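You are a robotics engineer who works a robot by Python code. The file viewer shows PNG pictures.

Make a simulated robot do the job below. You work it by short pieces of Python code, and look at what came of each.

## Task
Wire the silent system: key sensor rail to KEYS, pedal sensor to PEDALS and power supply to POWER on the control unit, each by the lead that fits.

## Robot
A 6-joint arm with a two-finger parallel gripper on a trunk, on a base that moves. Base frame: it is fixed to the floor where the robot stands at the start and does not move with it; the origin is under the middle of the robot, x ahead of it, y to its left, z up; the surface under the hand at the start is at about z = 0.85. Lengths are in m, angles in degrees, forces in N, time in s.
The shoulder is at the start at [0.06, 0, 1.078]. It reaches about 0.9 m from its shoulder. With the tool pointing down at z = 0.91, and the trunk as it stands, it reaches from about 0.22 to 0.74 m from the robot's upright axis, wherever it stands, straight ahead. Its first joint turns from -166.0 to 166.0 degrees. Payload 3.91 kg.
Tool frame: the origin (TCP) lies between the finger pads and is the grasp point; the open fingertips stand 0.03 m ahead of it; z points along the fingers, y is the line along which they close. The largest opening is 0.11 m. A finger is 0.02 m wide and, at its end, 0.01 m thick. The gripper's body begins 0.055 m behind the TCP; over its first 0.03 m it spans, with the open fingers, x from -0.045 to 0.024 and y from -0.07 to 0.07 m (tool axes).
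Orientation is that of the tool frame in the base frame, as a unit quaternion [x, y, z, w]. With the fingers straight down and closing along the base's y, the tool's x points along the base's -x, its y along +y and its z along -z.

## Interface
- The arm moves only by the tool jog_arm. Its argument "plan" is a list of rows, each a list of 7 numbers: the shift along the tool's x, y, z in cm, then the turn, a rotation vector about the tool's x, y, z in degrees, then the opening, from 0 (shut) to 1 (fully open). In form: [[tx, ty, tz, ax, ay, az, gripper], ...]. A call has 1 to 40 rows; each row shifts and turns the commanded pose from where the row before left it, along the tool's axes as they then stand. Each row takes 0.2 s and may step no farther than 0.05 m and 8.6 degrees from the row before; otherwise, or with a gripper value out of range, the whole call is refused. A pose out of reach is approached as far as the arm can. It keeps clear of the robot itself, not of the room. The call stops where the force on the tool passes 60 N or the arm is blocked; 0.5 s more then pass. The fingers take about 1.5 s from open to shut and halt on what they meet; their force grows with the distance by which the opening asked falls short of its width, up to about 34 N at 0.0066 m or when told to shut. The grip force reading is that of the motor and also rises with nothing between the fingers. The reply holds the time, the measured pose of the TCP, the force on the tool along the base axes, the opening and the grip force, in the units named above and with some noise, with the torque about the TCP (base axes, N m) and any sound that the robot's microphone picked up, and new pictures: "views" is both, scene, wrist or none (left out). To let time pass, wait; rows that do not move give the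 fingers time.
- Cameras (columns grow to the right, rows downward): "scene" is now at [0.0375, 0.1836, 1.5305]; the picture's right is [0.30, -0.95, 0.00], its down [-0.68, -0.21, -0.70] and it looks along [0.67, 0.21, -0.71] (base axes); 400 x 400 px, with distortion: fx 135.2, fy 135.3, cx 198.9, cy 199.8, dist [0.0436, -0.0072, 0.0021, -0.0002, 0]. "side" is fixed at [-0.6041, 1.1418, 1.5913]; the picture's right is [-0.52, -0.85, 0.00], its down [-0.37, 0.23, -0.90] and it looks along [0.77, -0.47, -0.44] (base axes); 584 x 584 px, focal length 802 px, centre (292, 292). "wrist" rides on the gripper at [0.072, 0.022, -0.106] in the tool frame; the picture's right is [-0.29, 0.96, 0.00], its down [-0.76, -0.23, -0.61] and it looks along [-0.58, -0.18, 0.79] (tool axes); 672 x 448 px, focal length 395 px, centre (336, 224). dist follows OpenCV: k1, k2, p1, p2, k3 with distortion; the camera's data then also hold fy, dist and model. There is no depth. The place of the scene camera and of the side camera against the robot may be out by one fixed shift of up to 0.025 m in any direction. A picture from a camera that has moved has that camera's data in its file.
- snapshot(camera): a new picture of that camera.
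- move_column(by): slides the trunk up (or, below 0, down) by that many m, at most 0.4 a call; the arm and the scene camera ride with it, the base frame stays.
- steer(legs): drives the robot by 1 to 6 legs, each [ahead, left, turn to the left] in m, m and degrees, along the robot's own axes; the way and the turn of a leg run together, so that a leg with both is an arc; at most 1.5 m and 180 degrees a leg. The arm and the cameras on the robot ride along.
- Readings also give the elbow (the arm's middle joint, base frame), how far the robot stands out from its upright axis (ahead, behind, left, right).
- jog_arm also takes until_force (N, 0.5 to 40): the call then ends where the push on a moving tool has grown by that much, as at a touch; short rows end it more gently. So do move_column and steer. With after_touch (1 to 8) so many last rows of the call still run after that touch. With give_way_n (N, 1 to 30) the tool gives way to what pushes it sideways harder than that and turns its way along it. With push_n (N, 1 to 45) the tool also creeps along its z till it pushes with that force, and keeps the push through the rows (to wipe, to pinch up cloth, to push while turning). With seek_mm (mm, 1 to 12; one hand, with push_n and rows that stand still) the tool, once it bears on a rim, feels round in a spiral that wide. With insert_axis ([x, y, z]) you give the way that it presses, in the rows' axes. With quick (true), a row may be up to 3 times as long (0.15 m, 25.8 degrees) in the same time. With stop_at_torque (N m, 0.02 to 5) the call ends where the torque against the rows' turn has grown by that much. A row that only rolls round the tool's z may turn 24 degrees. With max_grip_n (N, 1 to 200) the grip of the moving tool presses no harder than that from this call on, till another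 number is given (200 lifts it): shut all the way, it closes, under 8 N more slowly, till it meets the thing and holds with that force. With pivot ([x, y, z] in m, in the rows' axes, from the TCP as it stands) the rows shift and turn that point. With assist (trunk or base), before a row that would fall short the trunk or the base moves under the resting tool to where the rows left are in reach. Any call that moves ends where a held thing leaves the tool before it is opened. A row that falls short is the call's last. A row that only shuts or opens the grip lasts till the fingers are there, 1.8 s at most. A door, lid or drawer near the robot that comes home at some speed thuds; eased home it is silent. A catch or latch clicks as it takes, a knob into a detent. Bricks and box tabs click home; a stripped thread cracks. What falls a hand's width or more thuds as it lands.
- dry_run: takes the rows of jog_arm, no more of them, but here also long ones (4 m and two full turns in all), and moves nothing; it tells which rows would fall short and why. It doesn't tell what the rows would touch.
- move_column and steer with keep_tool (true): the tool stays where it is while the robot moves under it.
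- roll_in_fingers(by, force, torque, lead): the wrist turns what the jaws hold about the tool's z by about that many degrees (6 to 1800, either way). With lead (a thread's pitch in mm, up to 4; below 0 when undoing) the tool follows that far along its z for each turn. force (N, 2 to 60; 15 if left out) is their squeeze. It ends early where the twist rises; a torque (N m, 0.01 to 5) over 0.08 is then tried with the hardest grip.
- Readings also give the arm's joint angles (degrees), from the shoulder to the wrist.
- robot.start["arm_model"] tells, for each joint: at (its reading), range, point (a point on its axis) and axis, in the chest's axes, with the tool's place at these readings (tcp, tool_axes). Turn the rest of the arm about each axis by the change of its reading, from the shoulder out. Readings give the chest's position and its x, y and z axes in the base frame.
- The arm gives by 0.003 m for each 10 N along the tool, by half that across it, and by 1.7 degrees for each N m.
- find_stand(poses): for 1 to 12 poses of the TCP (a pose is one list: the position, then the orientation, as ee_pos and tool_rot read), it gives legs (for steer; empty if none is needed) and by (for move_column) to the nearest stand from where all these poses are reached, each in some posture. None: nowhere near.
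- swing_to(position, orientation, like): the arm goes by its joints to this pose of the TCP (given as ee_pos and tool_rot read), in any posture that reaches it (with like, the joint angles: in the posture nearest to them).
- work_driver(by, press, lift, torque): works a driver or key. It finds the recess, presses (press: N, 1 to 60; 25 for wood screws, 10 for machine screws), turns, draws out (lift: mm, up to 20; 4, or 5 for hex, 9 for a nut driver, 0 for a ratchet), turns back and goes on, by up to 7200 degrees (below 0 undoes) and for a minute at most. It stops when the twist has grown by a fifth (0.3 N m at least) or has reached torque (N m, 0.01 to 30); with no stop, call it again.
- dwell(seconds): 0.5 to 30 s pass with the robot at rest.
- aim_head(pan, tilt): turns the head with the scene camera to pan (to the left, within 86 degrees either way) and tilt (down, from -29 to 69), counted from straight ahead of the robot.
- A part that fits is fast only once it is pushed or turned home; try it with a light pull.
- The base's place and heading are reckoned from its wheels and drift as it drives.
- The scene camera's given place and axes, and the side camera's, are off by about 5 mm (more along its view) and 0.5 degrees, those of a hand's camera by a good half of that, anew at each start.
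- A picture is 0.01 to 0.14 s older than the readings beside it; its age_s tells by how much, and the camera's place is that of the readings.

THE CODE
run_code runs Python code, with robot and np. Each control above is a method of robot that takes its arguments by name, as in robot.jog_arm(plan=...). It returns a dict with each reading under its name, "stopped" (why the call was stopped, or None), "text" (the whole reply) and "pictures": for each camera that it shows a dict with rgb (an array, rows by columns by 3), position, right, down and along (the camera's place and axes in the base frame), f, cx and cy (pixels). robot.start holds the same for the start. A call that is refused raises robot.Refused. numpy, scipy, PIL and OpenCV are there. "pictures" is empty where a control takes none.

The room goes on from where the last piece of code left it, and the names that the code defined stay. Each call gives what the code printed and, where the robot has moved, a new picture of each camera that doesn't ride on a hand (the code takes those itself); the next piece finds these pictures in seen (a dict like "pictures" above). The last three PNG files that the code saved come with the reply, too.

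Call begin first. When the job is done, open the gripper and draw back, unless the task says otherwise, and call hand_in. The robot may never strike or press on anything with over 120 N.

Request:
begin()

```text
The code runs in /workdir/runs/start0.
time_s: 0.0
ee_pos: [0.4652, -0.041, 1.1428]
tool_rot: [0.0, 1.0, 0.0, 0.0]
wrist_force: [0.4, -0.3, 0.7]
wrist_torque: [-0.02, 0.04, 0.03]
grip_width: 0.1099
grasp_force: 0.2
joint angles: [6.0, 17.4, 0.0, 82.2, 0.0, 80.3, -6.0]
elbow: [0.1386, -0.0088, 1.4324]
trunk travel left (down, up): [-0.518, 0.072]
robot x, y, heading: [0.0014, 0.0, -0.0]
stands out: [0.51, 0.296, 0.296, 0.296]
chest position: [0.0008, 0.0, 1.0766]
chest axes: [[1.0, 0.0, -0.0005], [0.0, 1.0, -0.0004], [0.0005, 0.0004, 1.0]]
head pan, tilt: [17.3, 45.1]
at 0 s; pictures: scene, side
```

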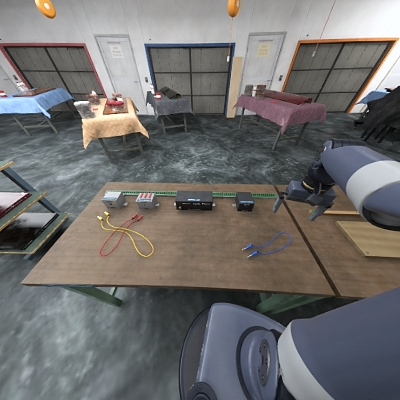

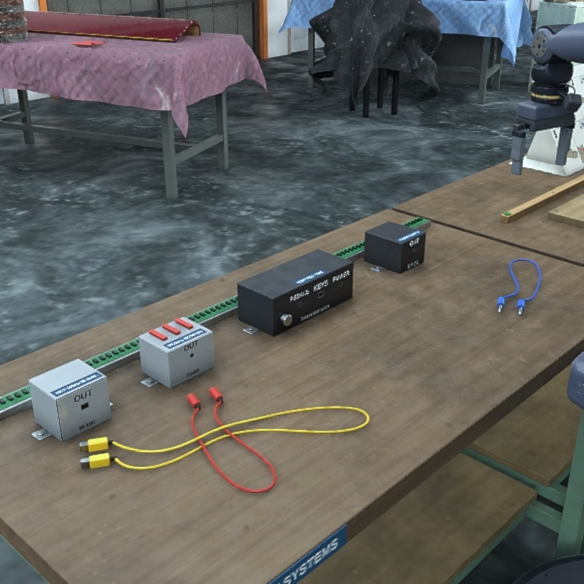

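```python
import cv2, json
from PIL import Image
print(robot.start.keys())
for k,v in robot.start.items():
    if k not in ('pictures','text'): print(k, v)
for k,p in robot.start['pictures'].items():
    print(k, {a:b for a,b in p.items() if a!='rgb'})
r = robot.snapshot(camera='wrist')
print(r['text'])
Image.fromarray(r['pictures']['wrist']['rgb']).save('w.png')
s = robot.start['pictures']['side']['rgb']
Image.fromarray(s[200:520,0:584]).resize((1752,960),Image.LANCZOS).save('s.png')
s = robot.start['pictures']['scene']['rgb']
Image.fromarray(s[170:310,70:330]).resize((1560,840),Image.LANCZOS).save('sc.png')
```

```text
dict_keys(['stopped', 'text', 'time_s', 'ee_pos', 'tool_rot', 'wrist_force', 'wrist_torque', 'grip_width', 'grasp_force', 'joint angles', 'elbow', 'trunk travel left (down, up)', 'robot x, y, heading', 'stands out', 'chest position', 'chest axes', 'head pan, tilt', 'pictures', 'arm_model'])
stopped None
time_s 0.0
ee_pos [0.4652, -0.041, 1.1428]
tool_rot [0.0, 1.0, 0.0, 0.0]
wrist_force [0.4, -0.3, 0.7]
wrist_torque [-0.02, 0.04, 0.03]
grip_width 0.1099
grasp_force 0.2
joint angles [6.0, 17.4, 0.0, 82.2, 0.0, 80.3, -6.0]
elbow [0.1386, -0.0088, 1.4324]
trunk travel left (down, up) [-0.518, 0.072]
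robot x, y, heading [0.0014, 0.0, -0.0]
stands out [0.51, 0.296, 0.296, 0.296]
chest position [0.0008, 0.0, 1.0766]
chest axes [[1.0, 0.0, -0.0005], [0.0, 1.0, -0.0004], [0.0005, 0.0004, 1.0]]
head pan, tilt [17.3, 45.1]
arm_model {'at': [5.95, 17.41, 0.0, 82.25, -0.01, 80.34, -5.95], 'range': [[-164.0, 164.0], [-84.0, 118.0], [0.0, 0.0], [2.0, 152.0], [-164.0, 164.0], [-115.0, 115.0], [-172.0, 172.0]], 'point': [[0.0595, -0.0003, -0.1654], [0.0595, -0.0004, 0.0002], [0.0919, -0.0038, 0.1044], [0.1391, -0.0089, 0.3565], [0.2396, -0.0193, 0.309], [0.4636, -0.0427, 0.2707], [0.4637, -0.0426, 0.2007]], 'axis': [[0.0005, 0.0004, -1.0], [0.1037, 0.9946, 0.0004], [0.0, 0.0, 0.0], [0.1037, 0.9946, 0.0004], [0.9806, -0.1022, -0.1674], [0.1037, 0.9946, 0.0003], [0.0005, 0.0003, -1.0]], 'slides': [False, False, False, False, False, False, False], 'tcp': [0.4637, -0.0426, 0.0657], 'tool_axes': [[-1.0, 0.0, -0.0005], [0.0, 1.0, 0.0003], [0.0005, 0.0003, -1.0]]}
scene {'position': array([0.0375, 0.1836, 1.5305]), 'right': array([ 2.980e-01, -9.546e-01,  2.000e-04]), 'down': array([-0.677 , -0.2115, -0.705 ]), 'along': array([ 0.673 ,  0.2099, -0.7093]), 'f': 135.2, 'cx': 198.9, 'cy': 199.8, 'fy': 135.3, 'dist': array([ 0.0436, -0.0072,  0.0021, -0.0002,  0.    ]), 'model': 'radial', 'age_s': 0.029}
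wrist {'position': array([ 0.3925, -0.0197,  1.2479]), 'right': array([ 0.2883,  0.9576, -0.001 ]), 'down': array([ 0.7612, -0.2285,  0.6069]), 'along': array([ 0.5809, -0.1758, -0.7948]), 'f': 394.8, 'cx': 336.0, 'cy': 224.0, 'age_s': 0.036}
side {'position': array([-0.6041,  1.1418,  1.5913]), 'right': array([-0.5211, -0.8535,  0.    ]), 'down': array([-0.3727,  0.2275, -0.8996]), 'along': array([ 0.7678, -0.4688, -0.4366]), 'f': 802.3, 'cx': 292.0, 'cy': 292.0, 'age_s': 0.045}
taken
at 0 s; pictures: w.png, s.png, sc.png
```

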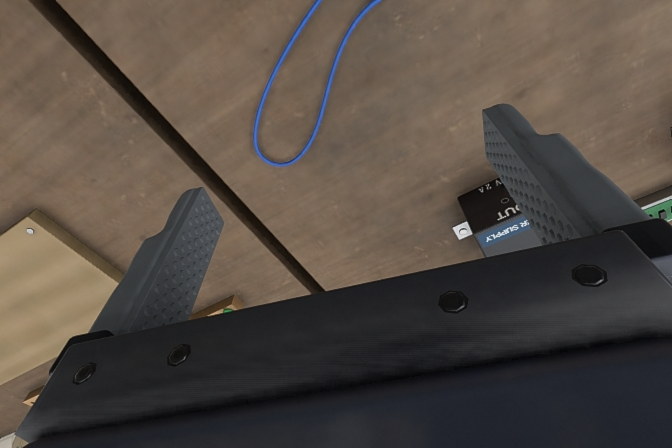

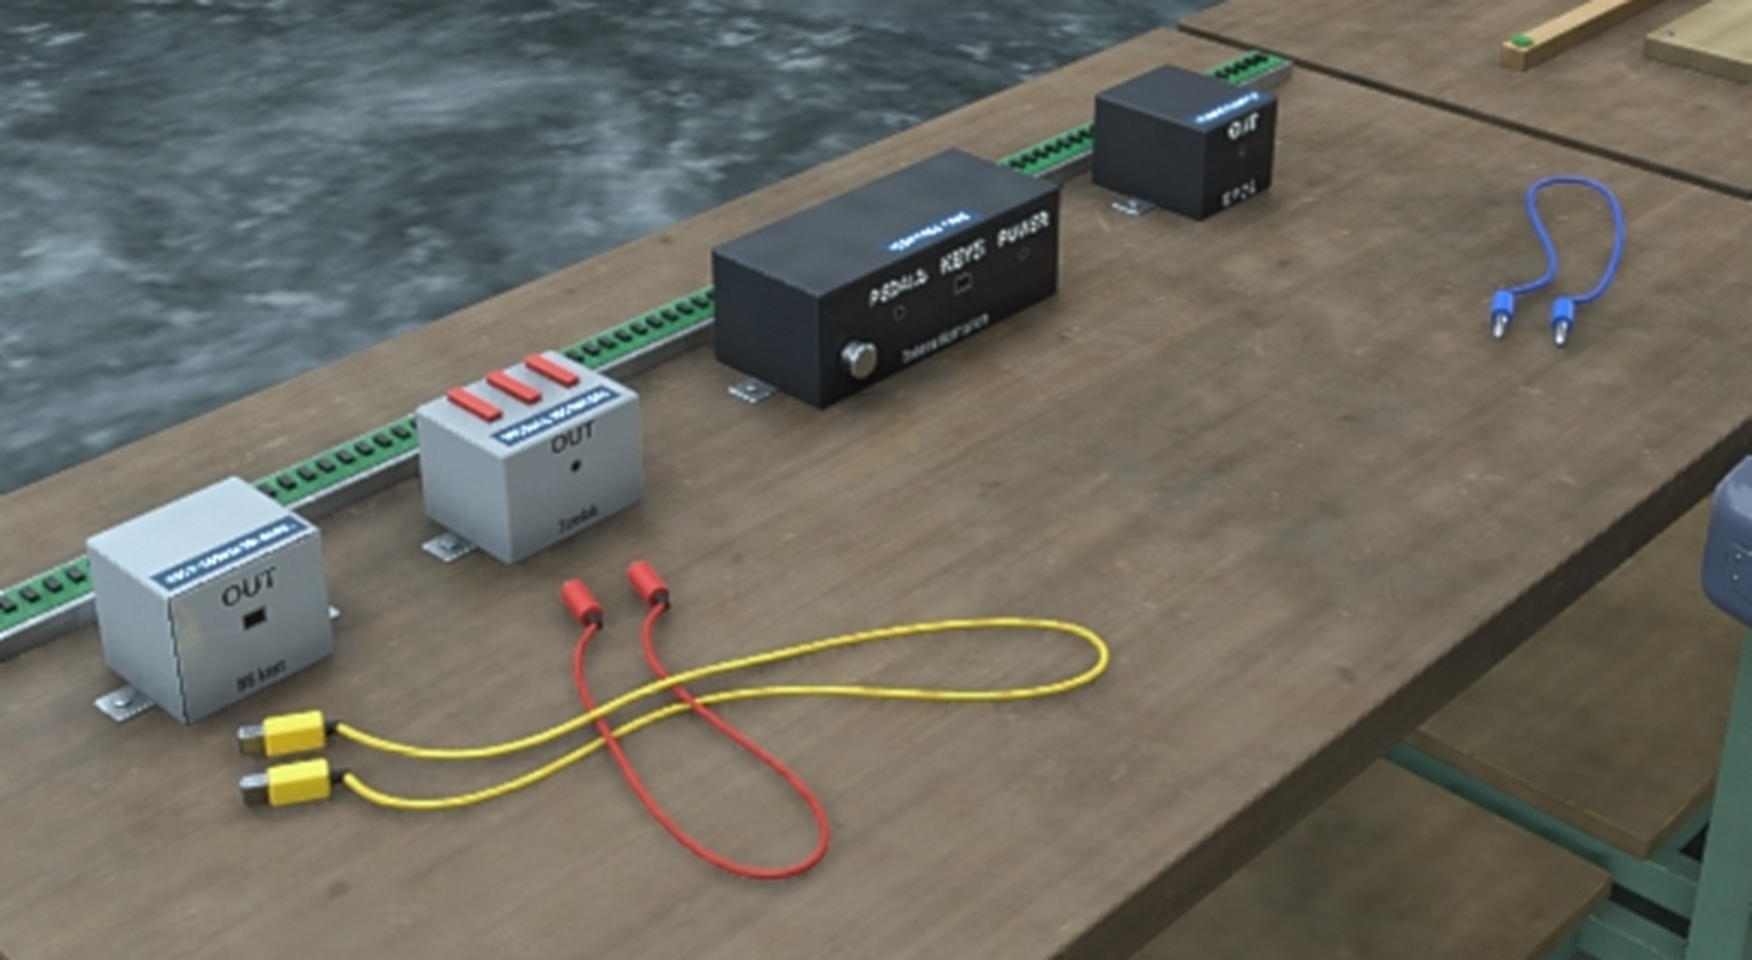

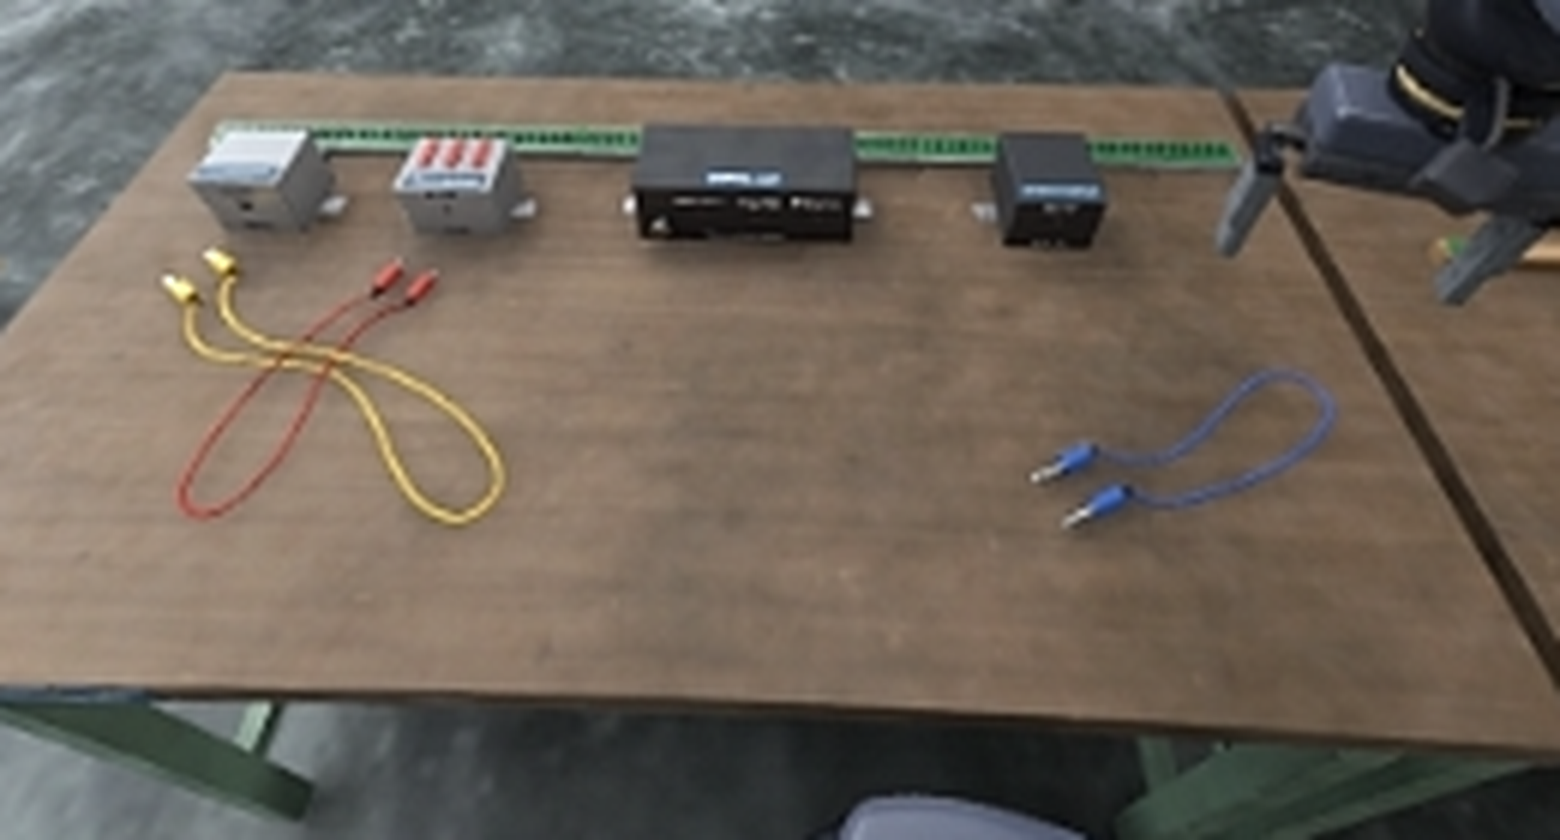

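```python
from scipy.spatial.transform import Rotation as Rot
np.set_printoptions(precision=4, suppress=True, linewidth=150)
def ray(p,u,v):
    fx=p['f']; fy=p.get('fy',fx)
    if 'dist' in p and p['dist'] is not None:
        K=np.array([[fx,0,p['cx']],[0,fy,p['cy']],[0,0,1]])
        x,y=cv2.undistortPoints(np.array([[[u,v]]],float),K,np.array(p['dist']))[0,0]
    else:
        x=(u-p['cx'])/fx; y=(v-p['cy'])/fy
    d=x*np.array(p['right'])+y*np.array(p['down'])+np.array(p['along'])
    return np.array(p['position']), d/np.linalg.norm(d)
def onz(p,u,v,z=0.85):
    o,d=ray(p,u,v); return o+d*(z-o[2])/d[2]
def proj(p,X):
    X=np.array(X,float)-p['position']
    x=X@p['right']; y=X@p['down']; z=X@p['along']
    x/=z;y/=z
    if 'dist' in p and p['dist'] is not None:
        k1,k2,p1,p2,k3=p['dist']; r2=x*x+y*y; c=1+k1*r2+k2*r2*r2+k3*r2**3
        x,y=x*c+2*p1*x*y+p2*(r2+2*x*x), y*c+p1*(r2+2*y*y)+2*p2*x*y
    return np.array([p['cx']+p['f']*x,p['cy']+p.get('fy',p['f'])*y])
def tri(obs):
    A=np.zeros((3,3));b=np.zeros(3);R=[]
    for p,u,v in obs:
        o,d=ray(p,u,v);M=np.eye(3)-np.outer(d,d);A+=M;b+=M@o;R.append((o,M))
    X=np.linalg.solve(A,b)
    return X,[round(float(np.linalg.norm(M@(X-o))),4) for o,M in R]
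sc=robot.start['pictures']['scene']; sd=robot.start['pictures']['side']
S=lambda u,v:(70+u/6-.5,170+v/6-.5); D=lambda u,v:(u/3-.5,200+v/3-.5)
pts={'ctl_bl':((640,240),(822,407)),'ctl_br':((852,243),(1057,291)),'ctl_tl':((635,188),(820,295)),'ctl_tr':((856,193),(1060,185)),
'key_sock':((247,205),(254,618)),'ped_sock':((445,211),(575,466)),'psu_bl':((1003,245),(1200,218)),'psu_br':((1093,247),(1270,185)),
'y1':((222,263),(293,732)),'y2':((182,291),(298,782)),'r1':((388,277),(580,600)),'r2':((422,287),(647,580)),'b1':((1078,458),(1502,303)),'b2':((1110,498),(1563,313))}
for k,(a,b) in pts.items():
    print(k,tri([(sc,*S(*a)),(sd,*D(*b))]), onz(sc,*S(*a)), onz(sd,*D(*b)))
for a in [(0,683),(780,710),(1550,750),(225,73),(1220,88)]:
    print(a,onz(sc,*S(*a)))
```

```text
ctl_bl (array([0.5337, 0.4902, 0.8689]), [0.0036, 0.0036]) [0.5522 0.5016 0.85  ] [0.5572 0.4741 0.85  ]
ctl_br (array([0.5936, 0.2718, 0.8697]), [0.0059, 0.0059]) [0.6175 0.2774 0.85  ] [0.6159 0.2502 0.85  ]
ctl_tl (array([0.5383, 0.4881, 0.9442]), [0.0038, 0.0038]) [0.6241 0.5402 0.85  ] [0.6966 0.3945 0.85  ]
ctl_tr (array([0.5915, 0.2729, 0.9491]), [0.0049, 0.0049]) [0.6933 0.2909 0.85  ] [0.7652 0.1419 0.85  ]
key_sock (array([0.4319, 0.8802, 0.9066]), [0.0022, 0.0022]) [0.4703 0.9462 0.85  ] [0.5135 0.8585 0.85  ]
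ped_sock (array([0.4811, 0.6795, 0.9098]), [0.0026, 0.0026]) [0.527  0.7299 0.85  ] [0.5715 0.6393 0.85  ]
psu_bl (array([0.6332, 0.119 , 0.8738]), [0.0074, 0.0074]) [0.6643 0.1193 0.85  ] [0.6611 0.0885 0.85  ]
psu_br (array([0.664 , 0.0281, 0.8677]), [0.0078, 0.0078]) [0.6909 0.0262 0.85  ] [0.6814 0.0046 0.85  ]
y1 (array([0.3794, 0.8827, 0.8713]), [0.0034, 0.0034]) [0.3939 0.9091 0.85  ] [0.403  0.8746 0.85  ]
y2 (array([0.3401, 0.8937, 0.8707]), [0.003, 0.003]) [0.3525 0.9194 0.85  ] [0.3625 0.8861 0.85  ]
r1 (array([0.4119, 0.7118, 0.8715]), [0.0034, 0.0034]) [0.4278 0.7323 0.85  ] [0.4368 0.699  0.85  ]
r2 (array([0.4111, 0.672 , 0.8712]), [0.0034, 0.0034]) [0.4268 0.6908 0.85  ] [0.4355 0.6583 0.85  ]
b1 (array([0.417 , 0.0334, 0.8726]), [0.0066, 0.0066]) [0.4369 0.0311 0.85  ] [ 0.4405 -0.0011  0.85  ]
b2 (array([0.3899, 0.0061, 0.8701]), [0.008, 0.008]) [0.4087 0.0042 0.85  ] [ 0.4075 -0.0257  0.85  ]
(0, 683) [0.0383 0.7645 0.85  ]
(780, 710) [0.18   0.2252 0.85  ]
(1550, 750) [ 0.3224 -0.2789  0.85  ]
(225, 73) [0.6604 1.1503 0.85  ]
(1220, 88) [ 1.0251 -0.1216  0.85  ]
at 0 s; pictures: none, as the robot has not moved
```

```python
r=robot.aim_head(pan=70,tilt=65)
a=r['pictures']['scene']; Image.fromarray(a['rgb']).resize((1000,1000),Image.LANCZOS).save('a.png')
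r=robot.aim_head(pan=16,tilt=69)
b=r['pictures']['scene']; Image.fromarray(b['rgb']).resize((1000,1000),Image.LANCZOS).save('b.png')
print(r['text'])
```

```text
time_s: 3.2
ee_pos: [0.4648, -0.0409, 1.1424]
tool_rot: [0.0, 1.0, 0.0, -0.001]
wrist_force: [-0.2, 0.3, 0.3]
wrist_torque: [0.01, 0.01, 0.0]
grip_width: 0.1099
grasp_force: 0.1
joint angles: [5.9, 17.4, 0.0, 82.4, 0.0, 80.3, -5.9]
elbow: [0.1386, -0.0088, 1.4324]
trunk travel left (down, up): [-0.518, 0.072]
robot x, y, heading: [0.0014, 0.0, -0.0]
stands out: [0.51, 0.296, 0.296, 0.296]
chest position: [0.0008, 0.0, 1.0766]
chest axes: [[1.0, 0.0, -0.0005], [0.0, 1.0, -0.0004], [0.0005, 0.0004, 1.0]]
head pan, tilt: [16.1, 68.8]
at 3 s; pictures: scene, side, a.png, b.png
```

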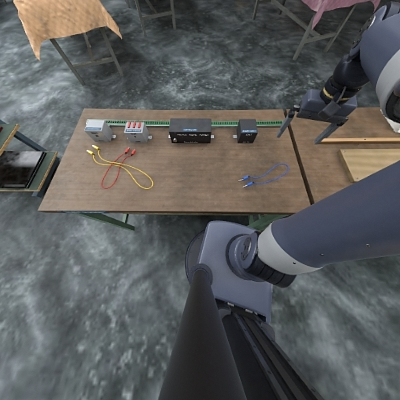

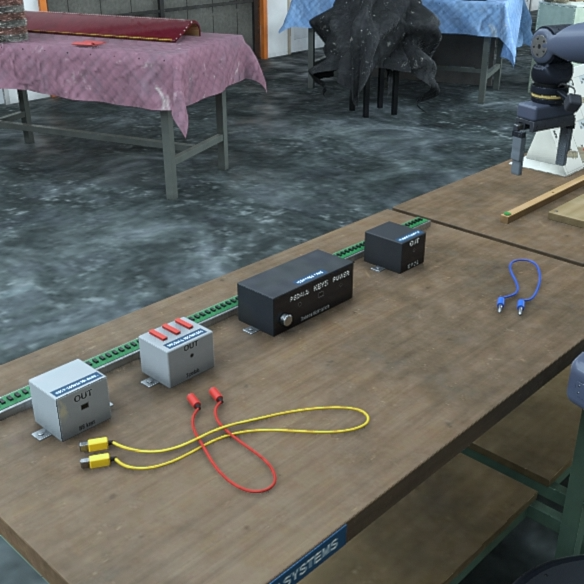

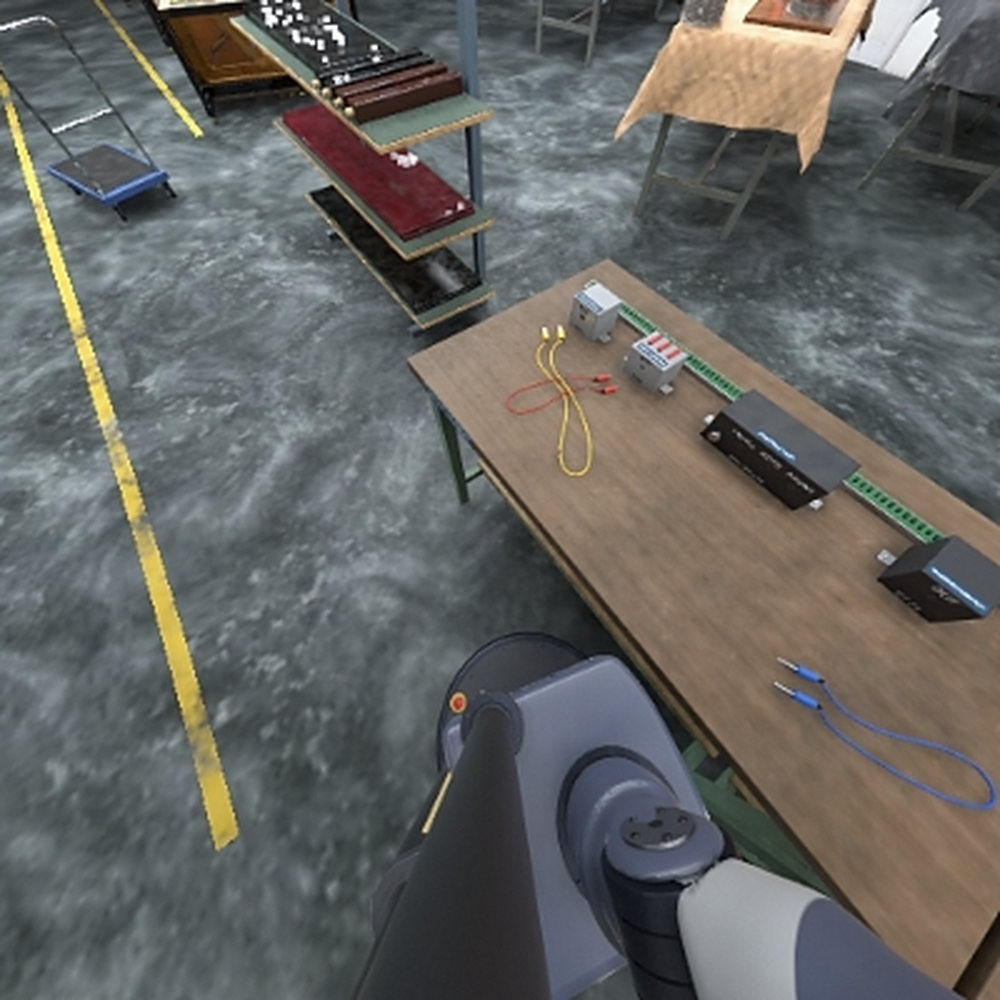

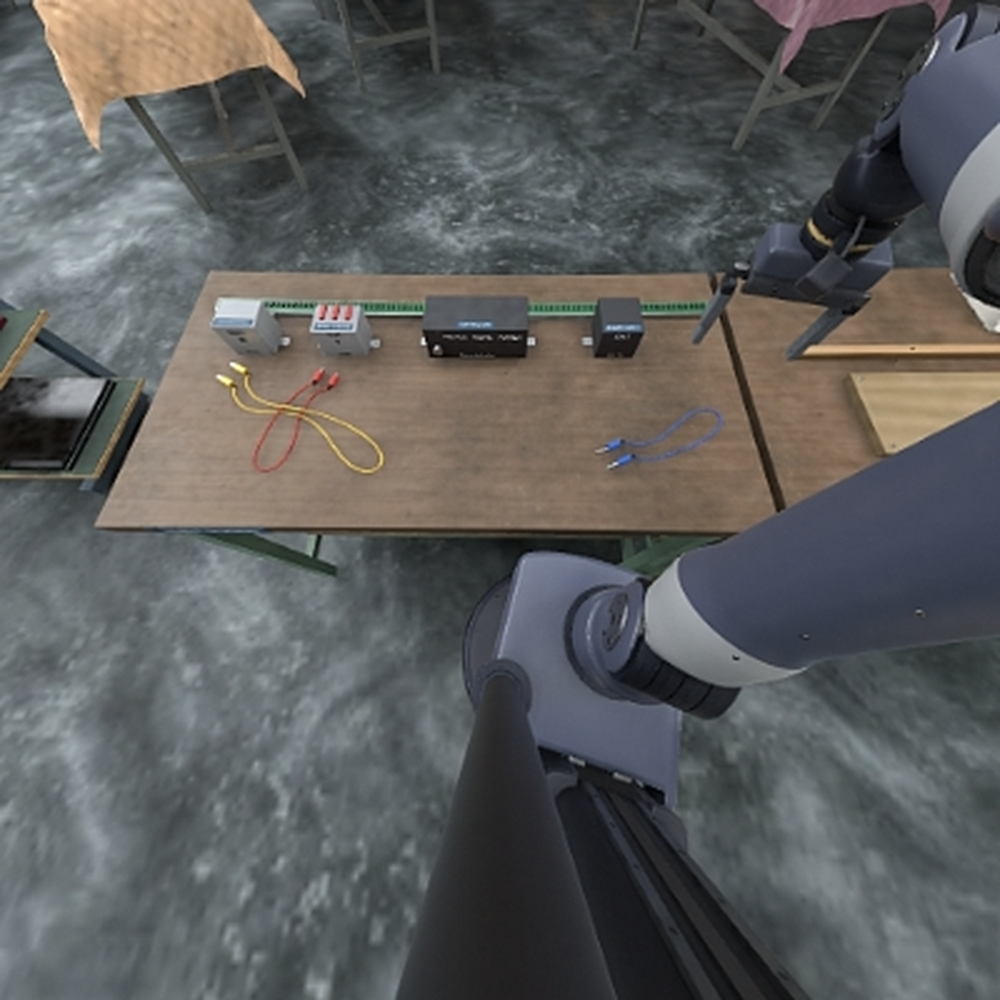

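```python
r=robot.steer(legs=[[-0.015,0,0],[0,0,15.5],[0,0.46,0]])
print(r['text'])
r=robot.aim_head(pan=10,tilt=55)
```

```text
time_s: 7.5
ee_pos: [0.3314, 0.5201, 1.1429]
tool_rot: [-0.131, 0.991, 0.0, -0.001]
wrist_force: [-0.4, 0.0, -0.7]
wrist_torque: [0.0, 0.02, 0.03]
grip_width: 0.1099
grasp_force: 0.2
joint angles: [5.9, 17.4, 0.0, 82.2, 0.0, 80.4, -5.9]
elbow: [0.0115, 0.4692, 1.4334]
trunk travel left (down, up): [-0.518, 0.072]
robot x, y, heading: [-0.1269, 0.4418, 14.7]
stands out: [0.51, 0.296, 0.296, 0.296]
chest position: [-0.1276, 0.4409, 1.0767]
chest axes: [[0.9657, 0.2596, -0.0005], [-0.2596, 0.9657, -0.0004], [0.0004, 0.0006, 1.0]]
head pan, tilt: [16.1, 68.8]
at 9 s; pictures: scene, side
```

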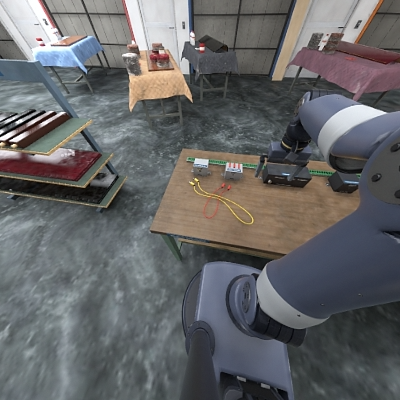

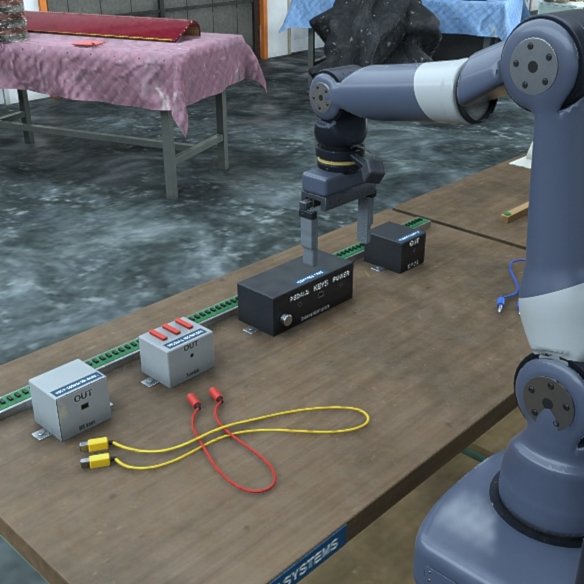

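```python
R0=np.diag([-1.,1,-1])
def Ry(yaw,pitch=0,roll=0):
    # yaw: heading of tool -x ; pitch>0: fingers lean forward (towards tool -x); roll about heading
    return (Rot.from_euler('z',yaw,degrees=True)*Rot.from_euler('x',roll,degrees=True)*Rot.from_euler('y',-pitch,degrees=True)).as_matrix()@R0
ST={'r':r,'g':1.0}
def upd(r):
    if 'ee_pos' in r: ST['r']=r
    return r
def pose():
    r=ST['r']; return np.array(r['ee_pos']), Rot.from_quat(r['tool_rot']).as_matrix()
def mkrows(p0,Ra,p1,Rb,g,step=0.025,astep=6,n=None):
    rv=Rot.from_matrix(Ra.T@Rb).as_rotvec(degrees=True)
    if n is None: n=int(max(1,np.ceil(np.linalg.norm(p1-p0)/step),np.ceil(np.linalg.norm(rv)/astep)))
    rows=[];R=Ra.copy();dR=Rot.from_rotvec(rv/n,degrees=True).as_matrix()
    for i in range(n):
        t=R.T@(p1-p0)/n*100
        rows.append([*map(float,t),*map(float,rv/n),float(g)]);R=R@dR
    return rows
def brief(r):
    p,R=np.array(r['ee_pos']),Rot.from_quat(r['tool_rot']).as_matrix()
    e=Rot.from_matrix(R@R0).as_euler('ZXY',degrees=True)
    print('t',r['time_s'],'p',p,'yaw/roll/pitch',np.round([e[0],e[1],-e[2]],1),'F',r['wrist_force'],'T',r['wrist_torque'],'w',r['grip_width'],'gf',r['grasp_force'],'stop',r['stopped'])
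    for l in r['text'].split('\n'):
        k=l.split(':')[0]
        if k not in ('time_s','ee_pos','tool_rot','wrist_force','wrist_torque','grip_width','grasp_force','joint angles','elbow','trunk travel left (down, up)','robot x, y, heading','stands out','chest position','chest axes','head pan, tilt'): print('   >',l)
def goto(p1,Rb=None,g=None,step=0.025,astep=6,quiet=False,**kw):
    p0,Ra=pose()
    if Rb is None: Rb=Ra
    if g is None: g=ST['g']
    ST['g']=g
    rows=mkrows(p0,Ra,np.array(p1,float),Rb,g,step,astep)
    while rows:
        r=upd(robot.jog_arm(plan=rows[:40],**kw)); rows=rows[40:]
        if r['stopped']: break
    if not quiet or r['stopped']: brief(r)
    return r
PICS={}
def snap(name,cam='wrist',scale=2,crop=None,save=True):
    p=robot.snapshot(camera=cam)['pictures'][cam]; p['pose']=pose(); PICS[name]=p
    if save: show(name,scale,crop)
    return p
def show(name,scale=2,crop=None,fn=None,marks=[]):
    im=PICS[name]['rgb']; x0=y0=0
    if crop: x0,y0,x1,y1=crop; im=im[y0:y1,x0:x1]
    im=cv2.resize(np.ascontiguousarray(im),None,fx=scale,fy=scale,interpolation=cv2.INTER_CUBIC)
    for m in marks:
        cv2.drawMarker(im,(int(round((m[0]-x0+.5)*scale-.5)),int(round((m[1]-y0+.5)*scale-.5))),(0,255,0),cv2.MARKER_CROSS,11,1)
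    Image.fromarray(im).save((fn or name)+'.png')
A=np.radians(15.5); U=np.array([np.cos(A),np.sin(A),0]); V=np.array([-np.sin(A),np.cos(A),0]); Z=np.array([0,0,1.])
def B(u,v,z): return u*U+v*V+z*Z
def toB(p): return np.array([p@U,p@V,p[2]])
goto(B(0.57,0.20,1.02),Ry(15.5))
snap('c1')
goto(B(0.59,0.20,0.96),Ry(15.5))
snap('c2')
print(ST['r']['joint angles'])
```

```text
t 11.9 p [0.4962 0.3451 1.02  ] yaw/roll/pitch [15.6 -0.   0.1] F [0.9, 0.0, -0.5] T [0.0, 0.03, 0.0] w 0.1099 gf 0.1 stop None
   > joints allow a turn about the tool's z of: [190.0, -140.0]
t 13.0 p [0.5139 0.3504 0.9602] yaw/roll/pitch [15.6  0.  -0. ] F [0.4, 0.1, -0.3] T [-0.01, 0.0, 0.01] w 0.1099 gf 0.1 stop None
   > joints allow a turn about the tool's z of: [190.0, -140.0]
[25.3, 56.1, 0.0, 53.2, 0.0, 70.5, -25.8]
at 13 s; pictures: scene, side, c1.png, c2.png
```

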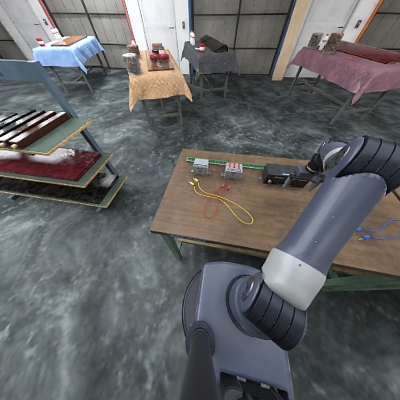

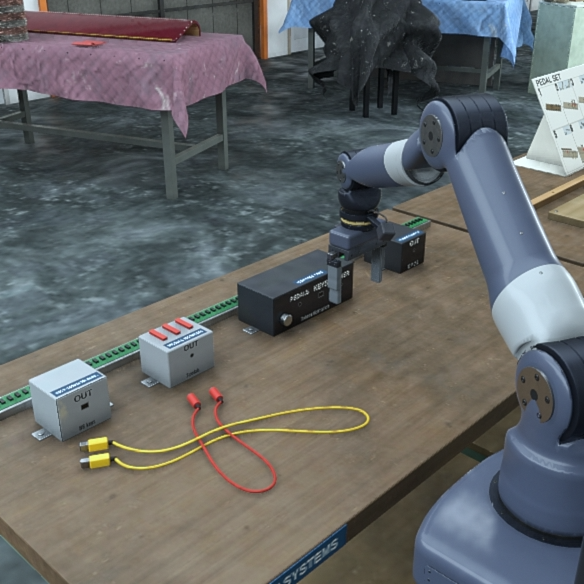

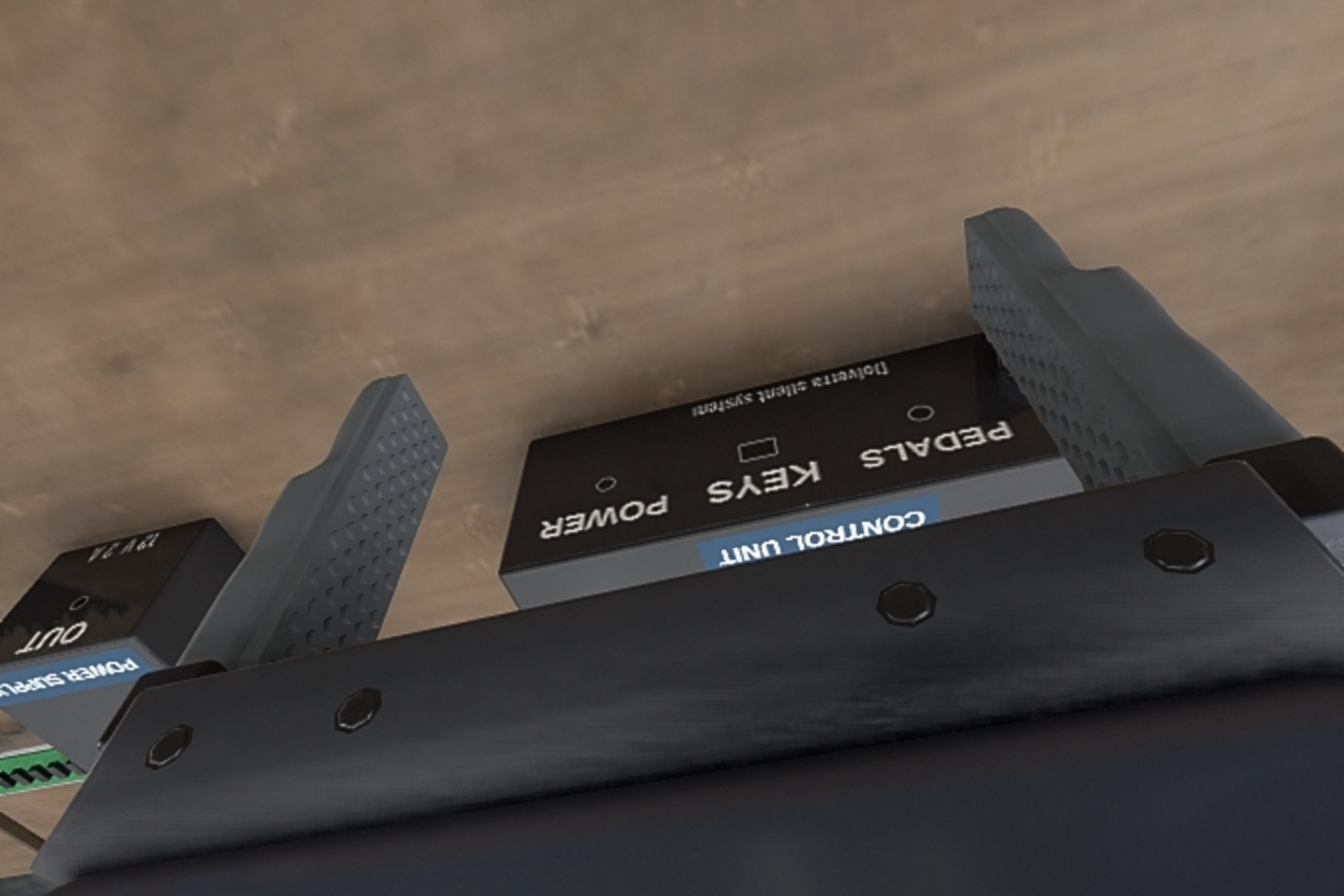

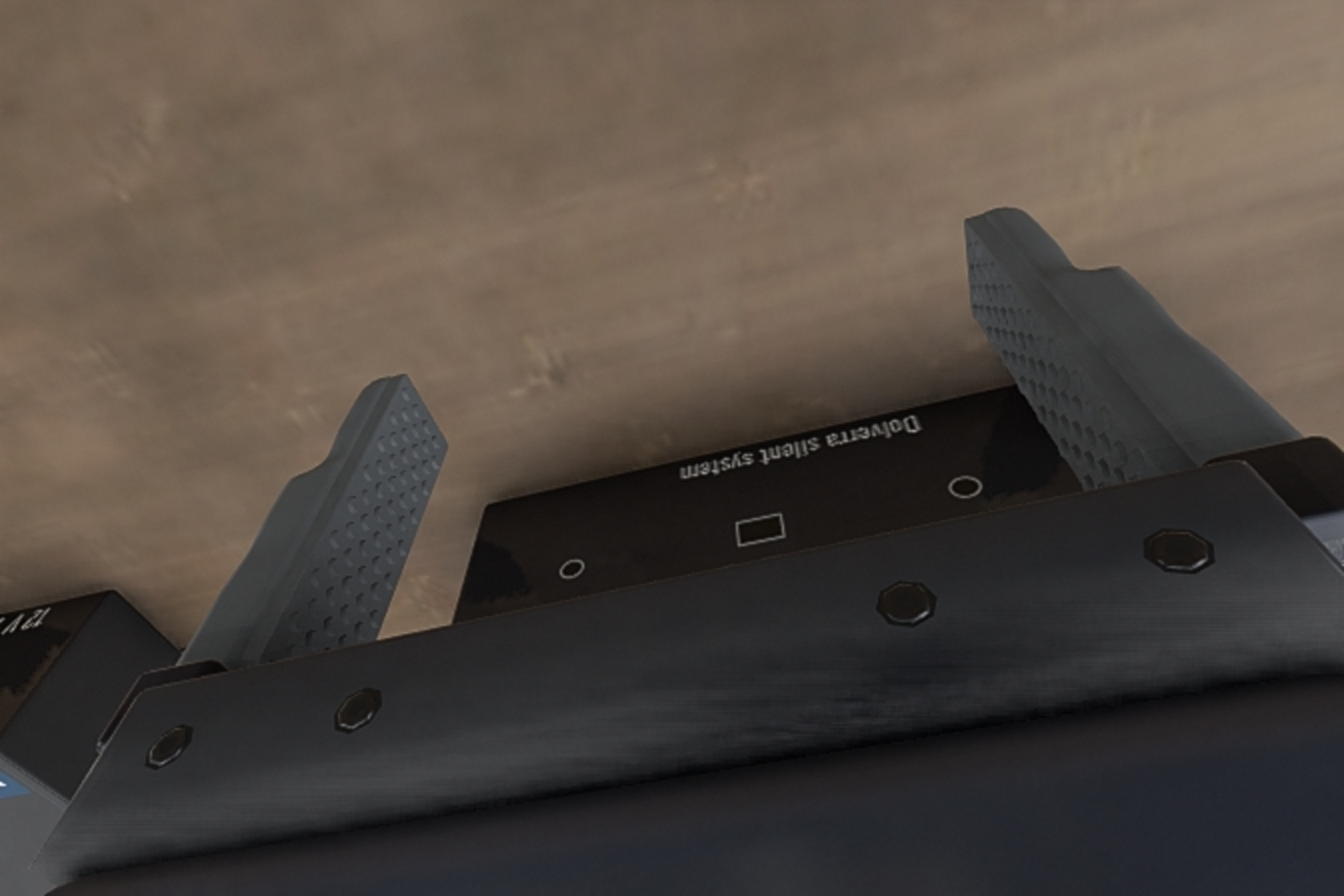

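```python
goto(B(0.59,0.20,0.95),Ry(15.5,40))
snap('c3',save=False)
goto(B(0.56,0.25,0.97),Ry(-15,15))
snap('c4',save=False)
goto(B(0.56,0.13,0.97),Ry(50,15))
snap('c5',save=False)
goto(B(0.54,0.20,0.96),Ry(15.5,5,20))
snap('c6',save=False)
goto(B(0.54,0.20,0.96),Ry(15.5,5,-20))
snap('c7',save=False)
goto(B(0.54,0.20,0.96),Ry(15.5,0,0))
snap('c8',save=False)
show('c3')
Image.fromarray(np.vstack([np.hstack([PICS['c4']['rgb'],PICS['c5']['rgb']]),np.hstack([PICS['c6']['rgb'],PICS['c7']['rgb']])])).save('m.png')
show('c8')
```

```text
t 14.8 p [0.5153 0.3494 0.9513] yaw/roll/pitch [15.1  0.1 39.9] F [0.9, -0.2, 0.6] T [0.0, 0.0, -0.03] w 0.1099 gf 0.0 stop None
   > joints allow a turn about the tool's z of: [250.0, -90.0]
t 17.2 p [0.4726 0.3909 0.9685] yaw/roll/pitch [-15.   -0.4  15.4] F [0.2, 1.2, 0.3] T [0.04, -0.05, -0.01] w 0.1099 gf 0.2 stop None
   > joints allow a turn about the tool's z of: [160.0, -180.0]
t 19.9 p [0.5069 0.2743 0.9706] yaw/roll/pitch [50.2  0.3 15.1] F [-0.8, -0.8, -0.1] T [0.02, -0.02, -0.01] w 0.1099 gf 0.1 stop None
   > joints allow a turn about the tool's z of: [250.0, -90.0]
t 21.7 p [0.466  0.3382 0.9589] yaw/roll/pitch [15.2 20.2  4.7] F [-0.8, -0.4, -0.8] T [-0.01, 0.05, 0.0] w 0.1099 gf 0.0 stop None
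   > joints allow a turn about the tool's z of: [210.0, -130.0]
t 23.5 p [0.4673 0.3355 0.9604] yaw/roll/pitch [ 15.5 -20.5   5.1] F [0.1, 0.9, -0.6] T [-0.01, 0.0, -0.03] w 0.1099 gf 0.1 stop None
   > joints allow a turn about the tool's z of: [180.0, -160.0]
t 24.8 p [0.4666 0.3381 0.9592] yaw/roll/pitch [15.6  0.2  0.3] F [-0.3, -0.2, -0.4] T [0.0, 0.0, 0.03] w 0.1099 gf 0.0 stop None
   > joints allow a turn about the tool's z of: [200.0, -140.0]
at 25 s; pictures: scene, side, c3.png, m.png, c8.png
```

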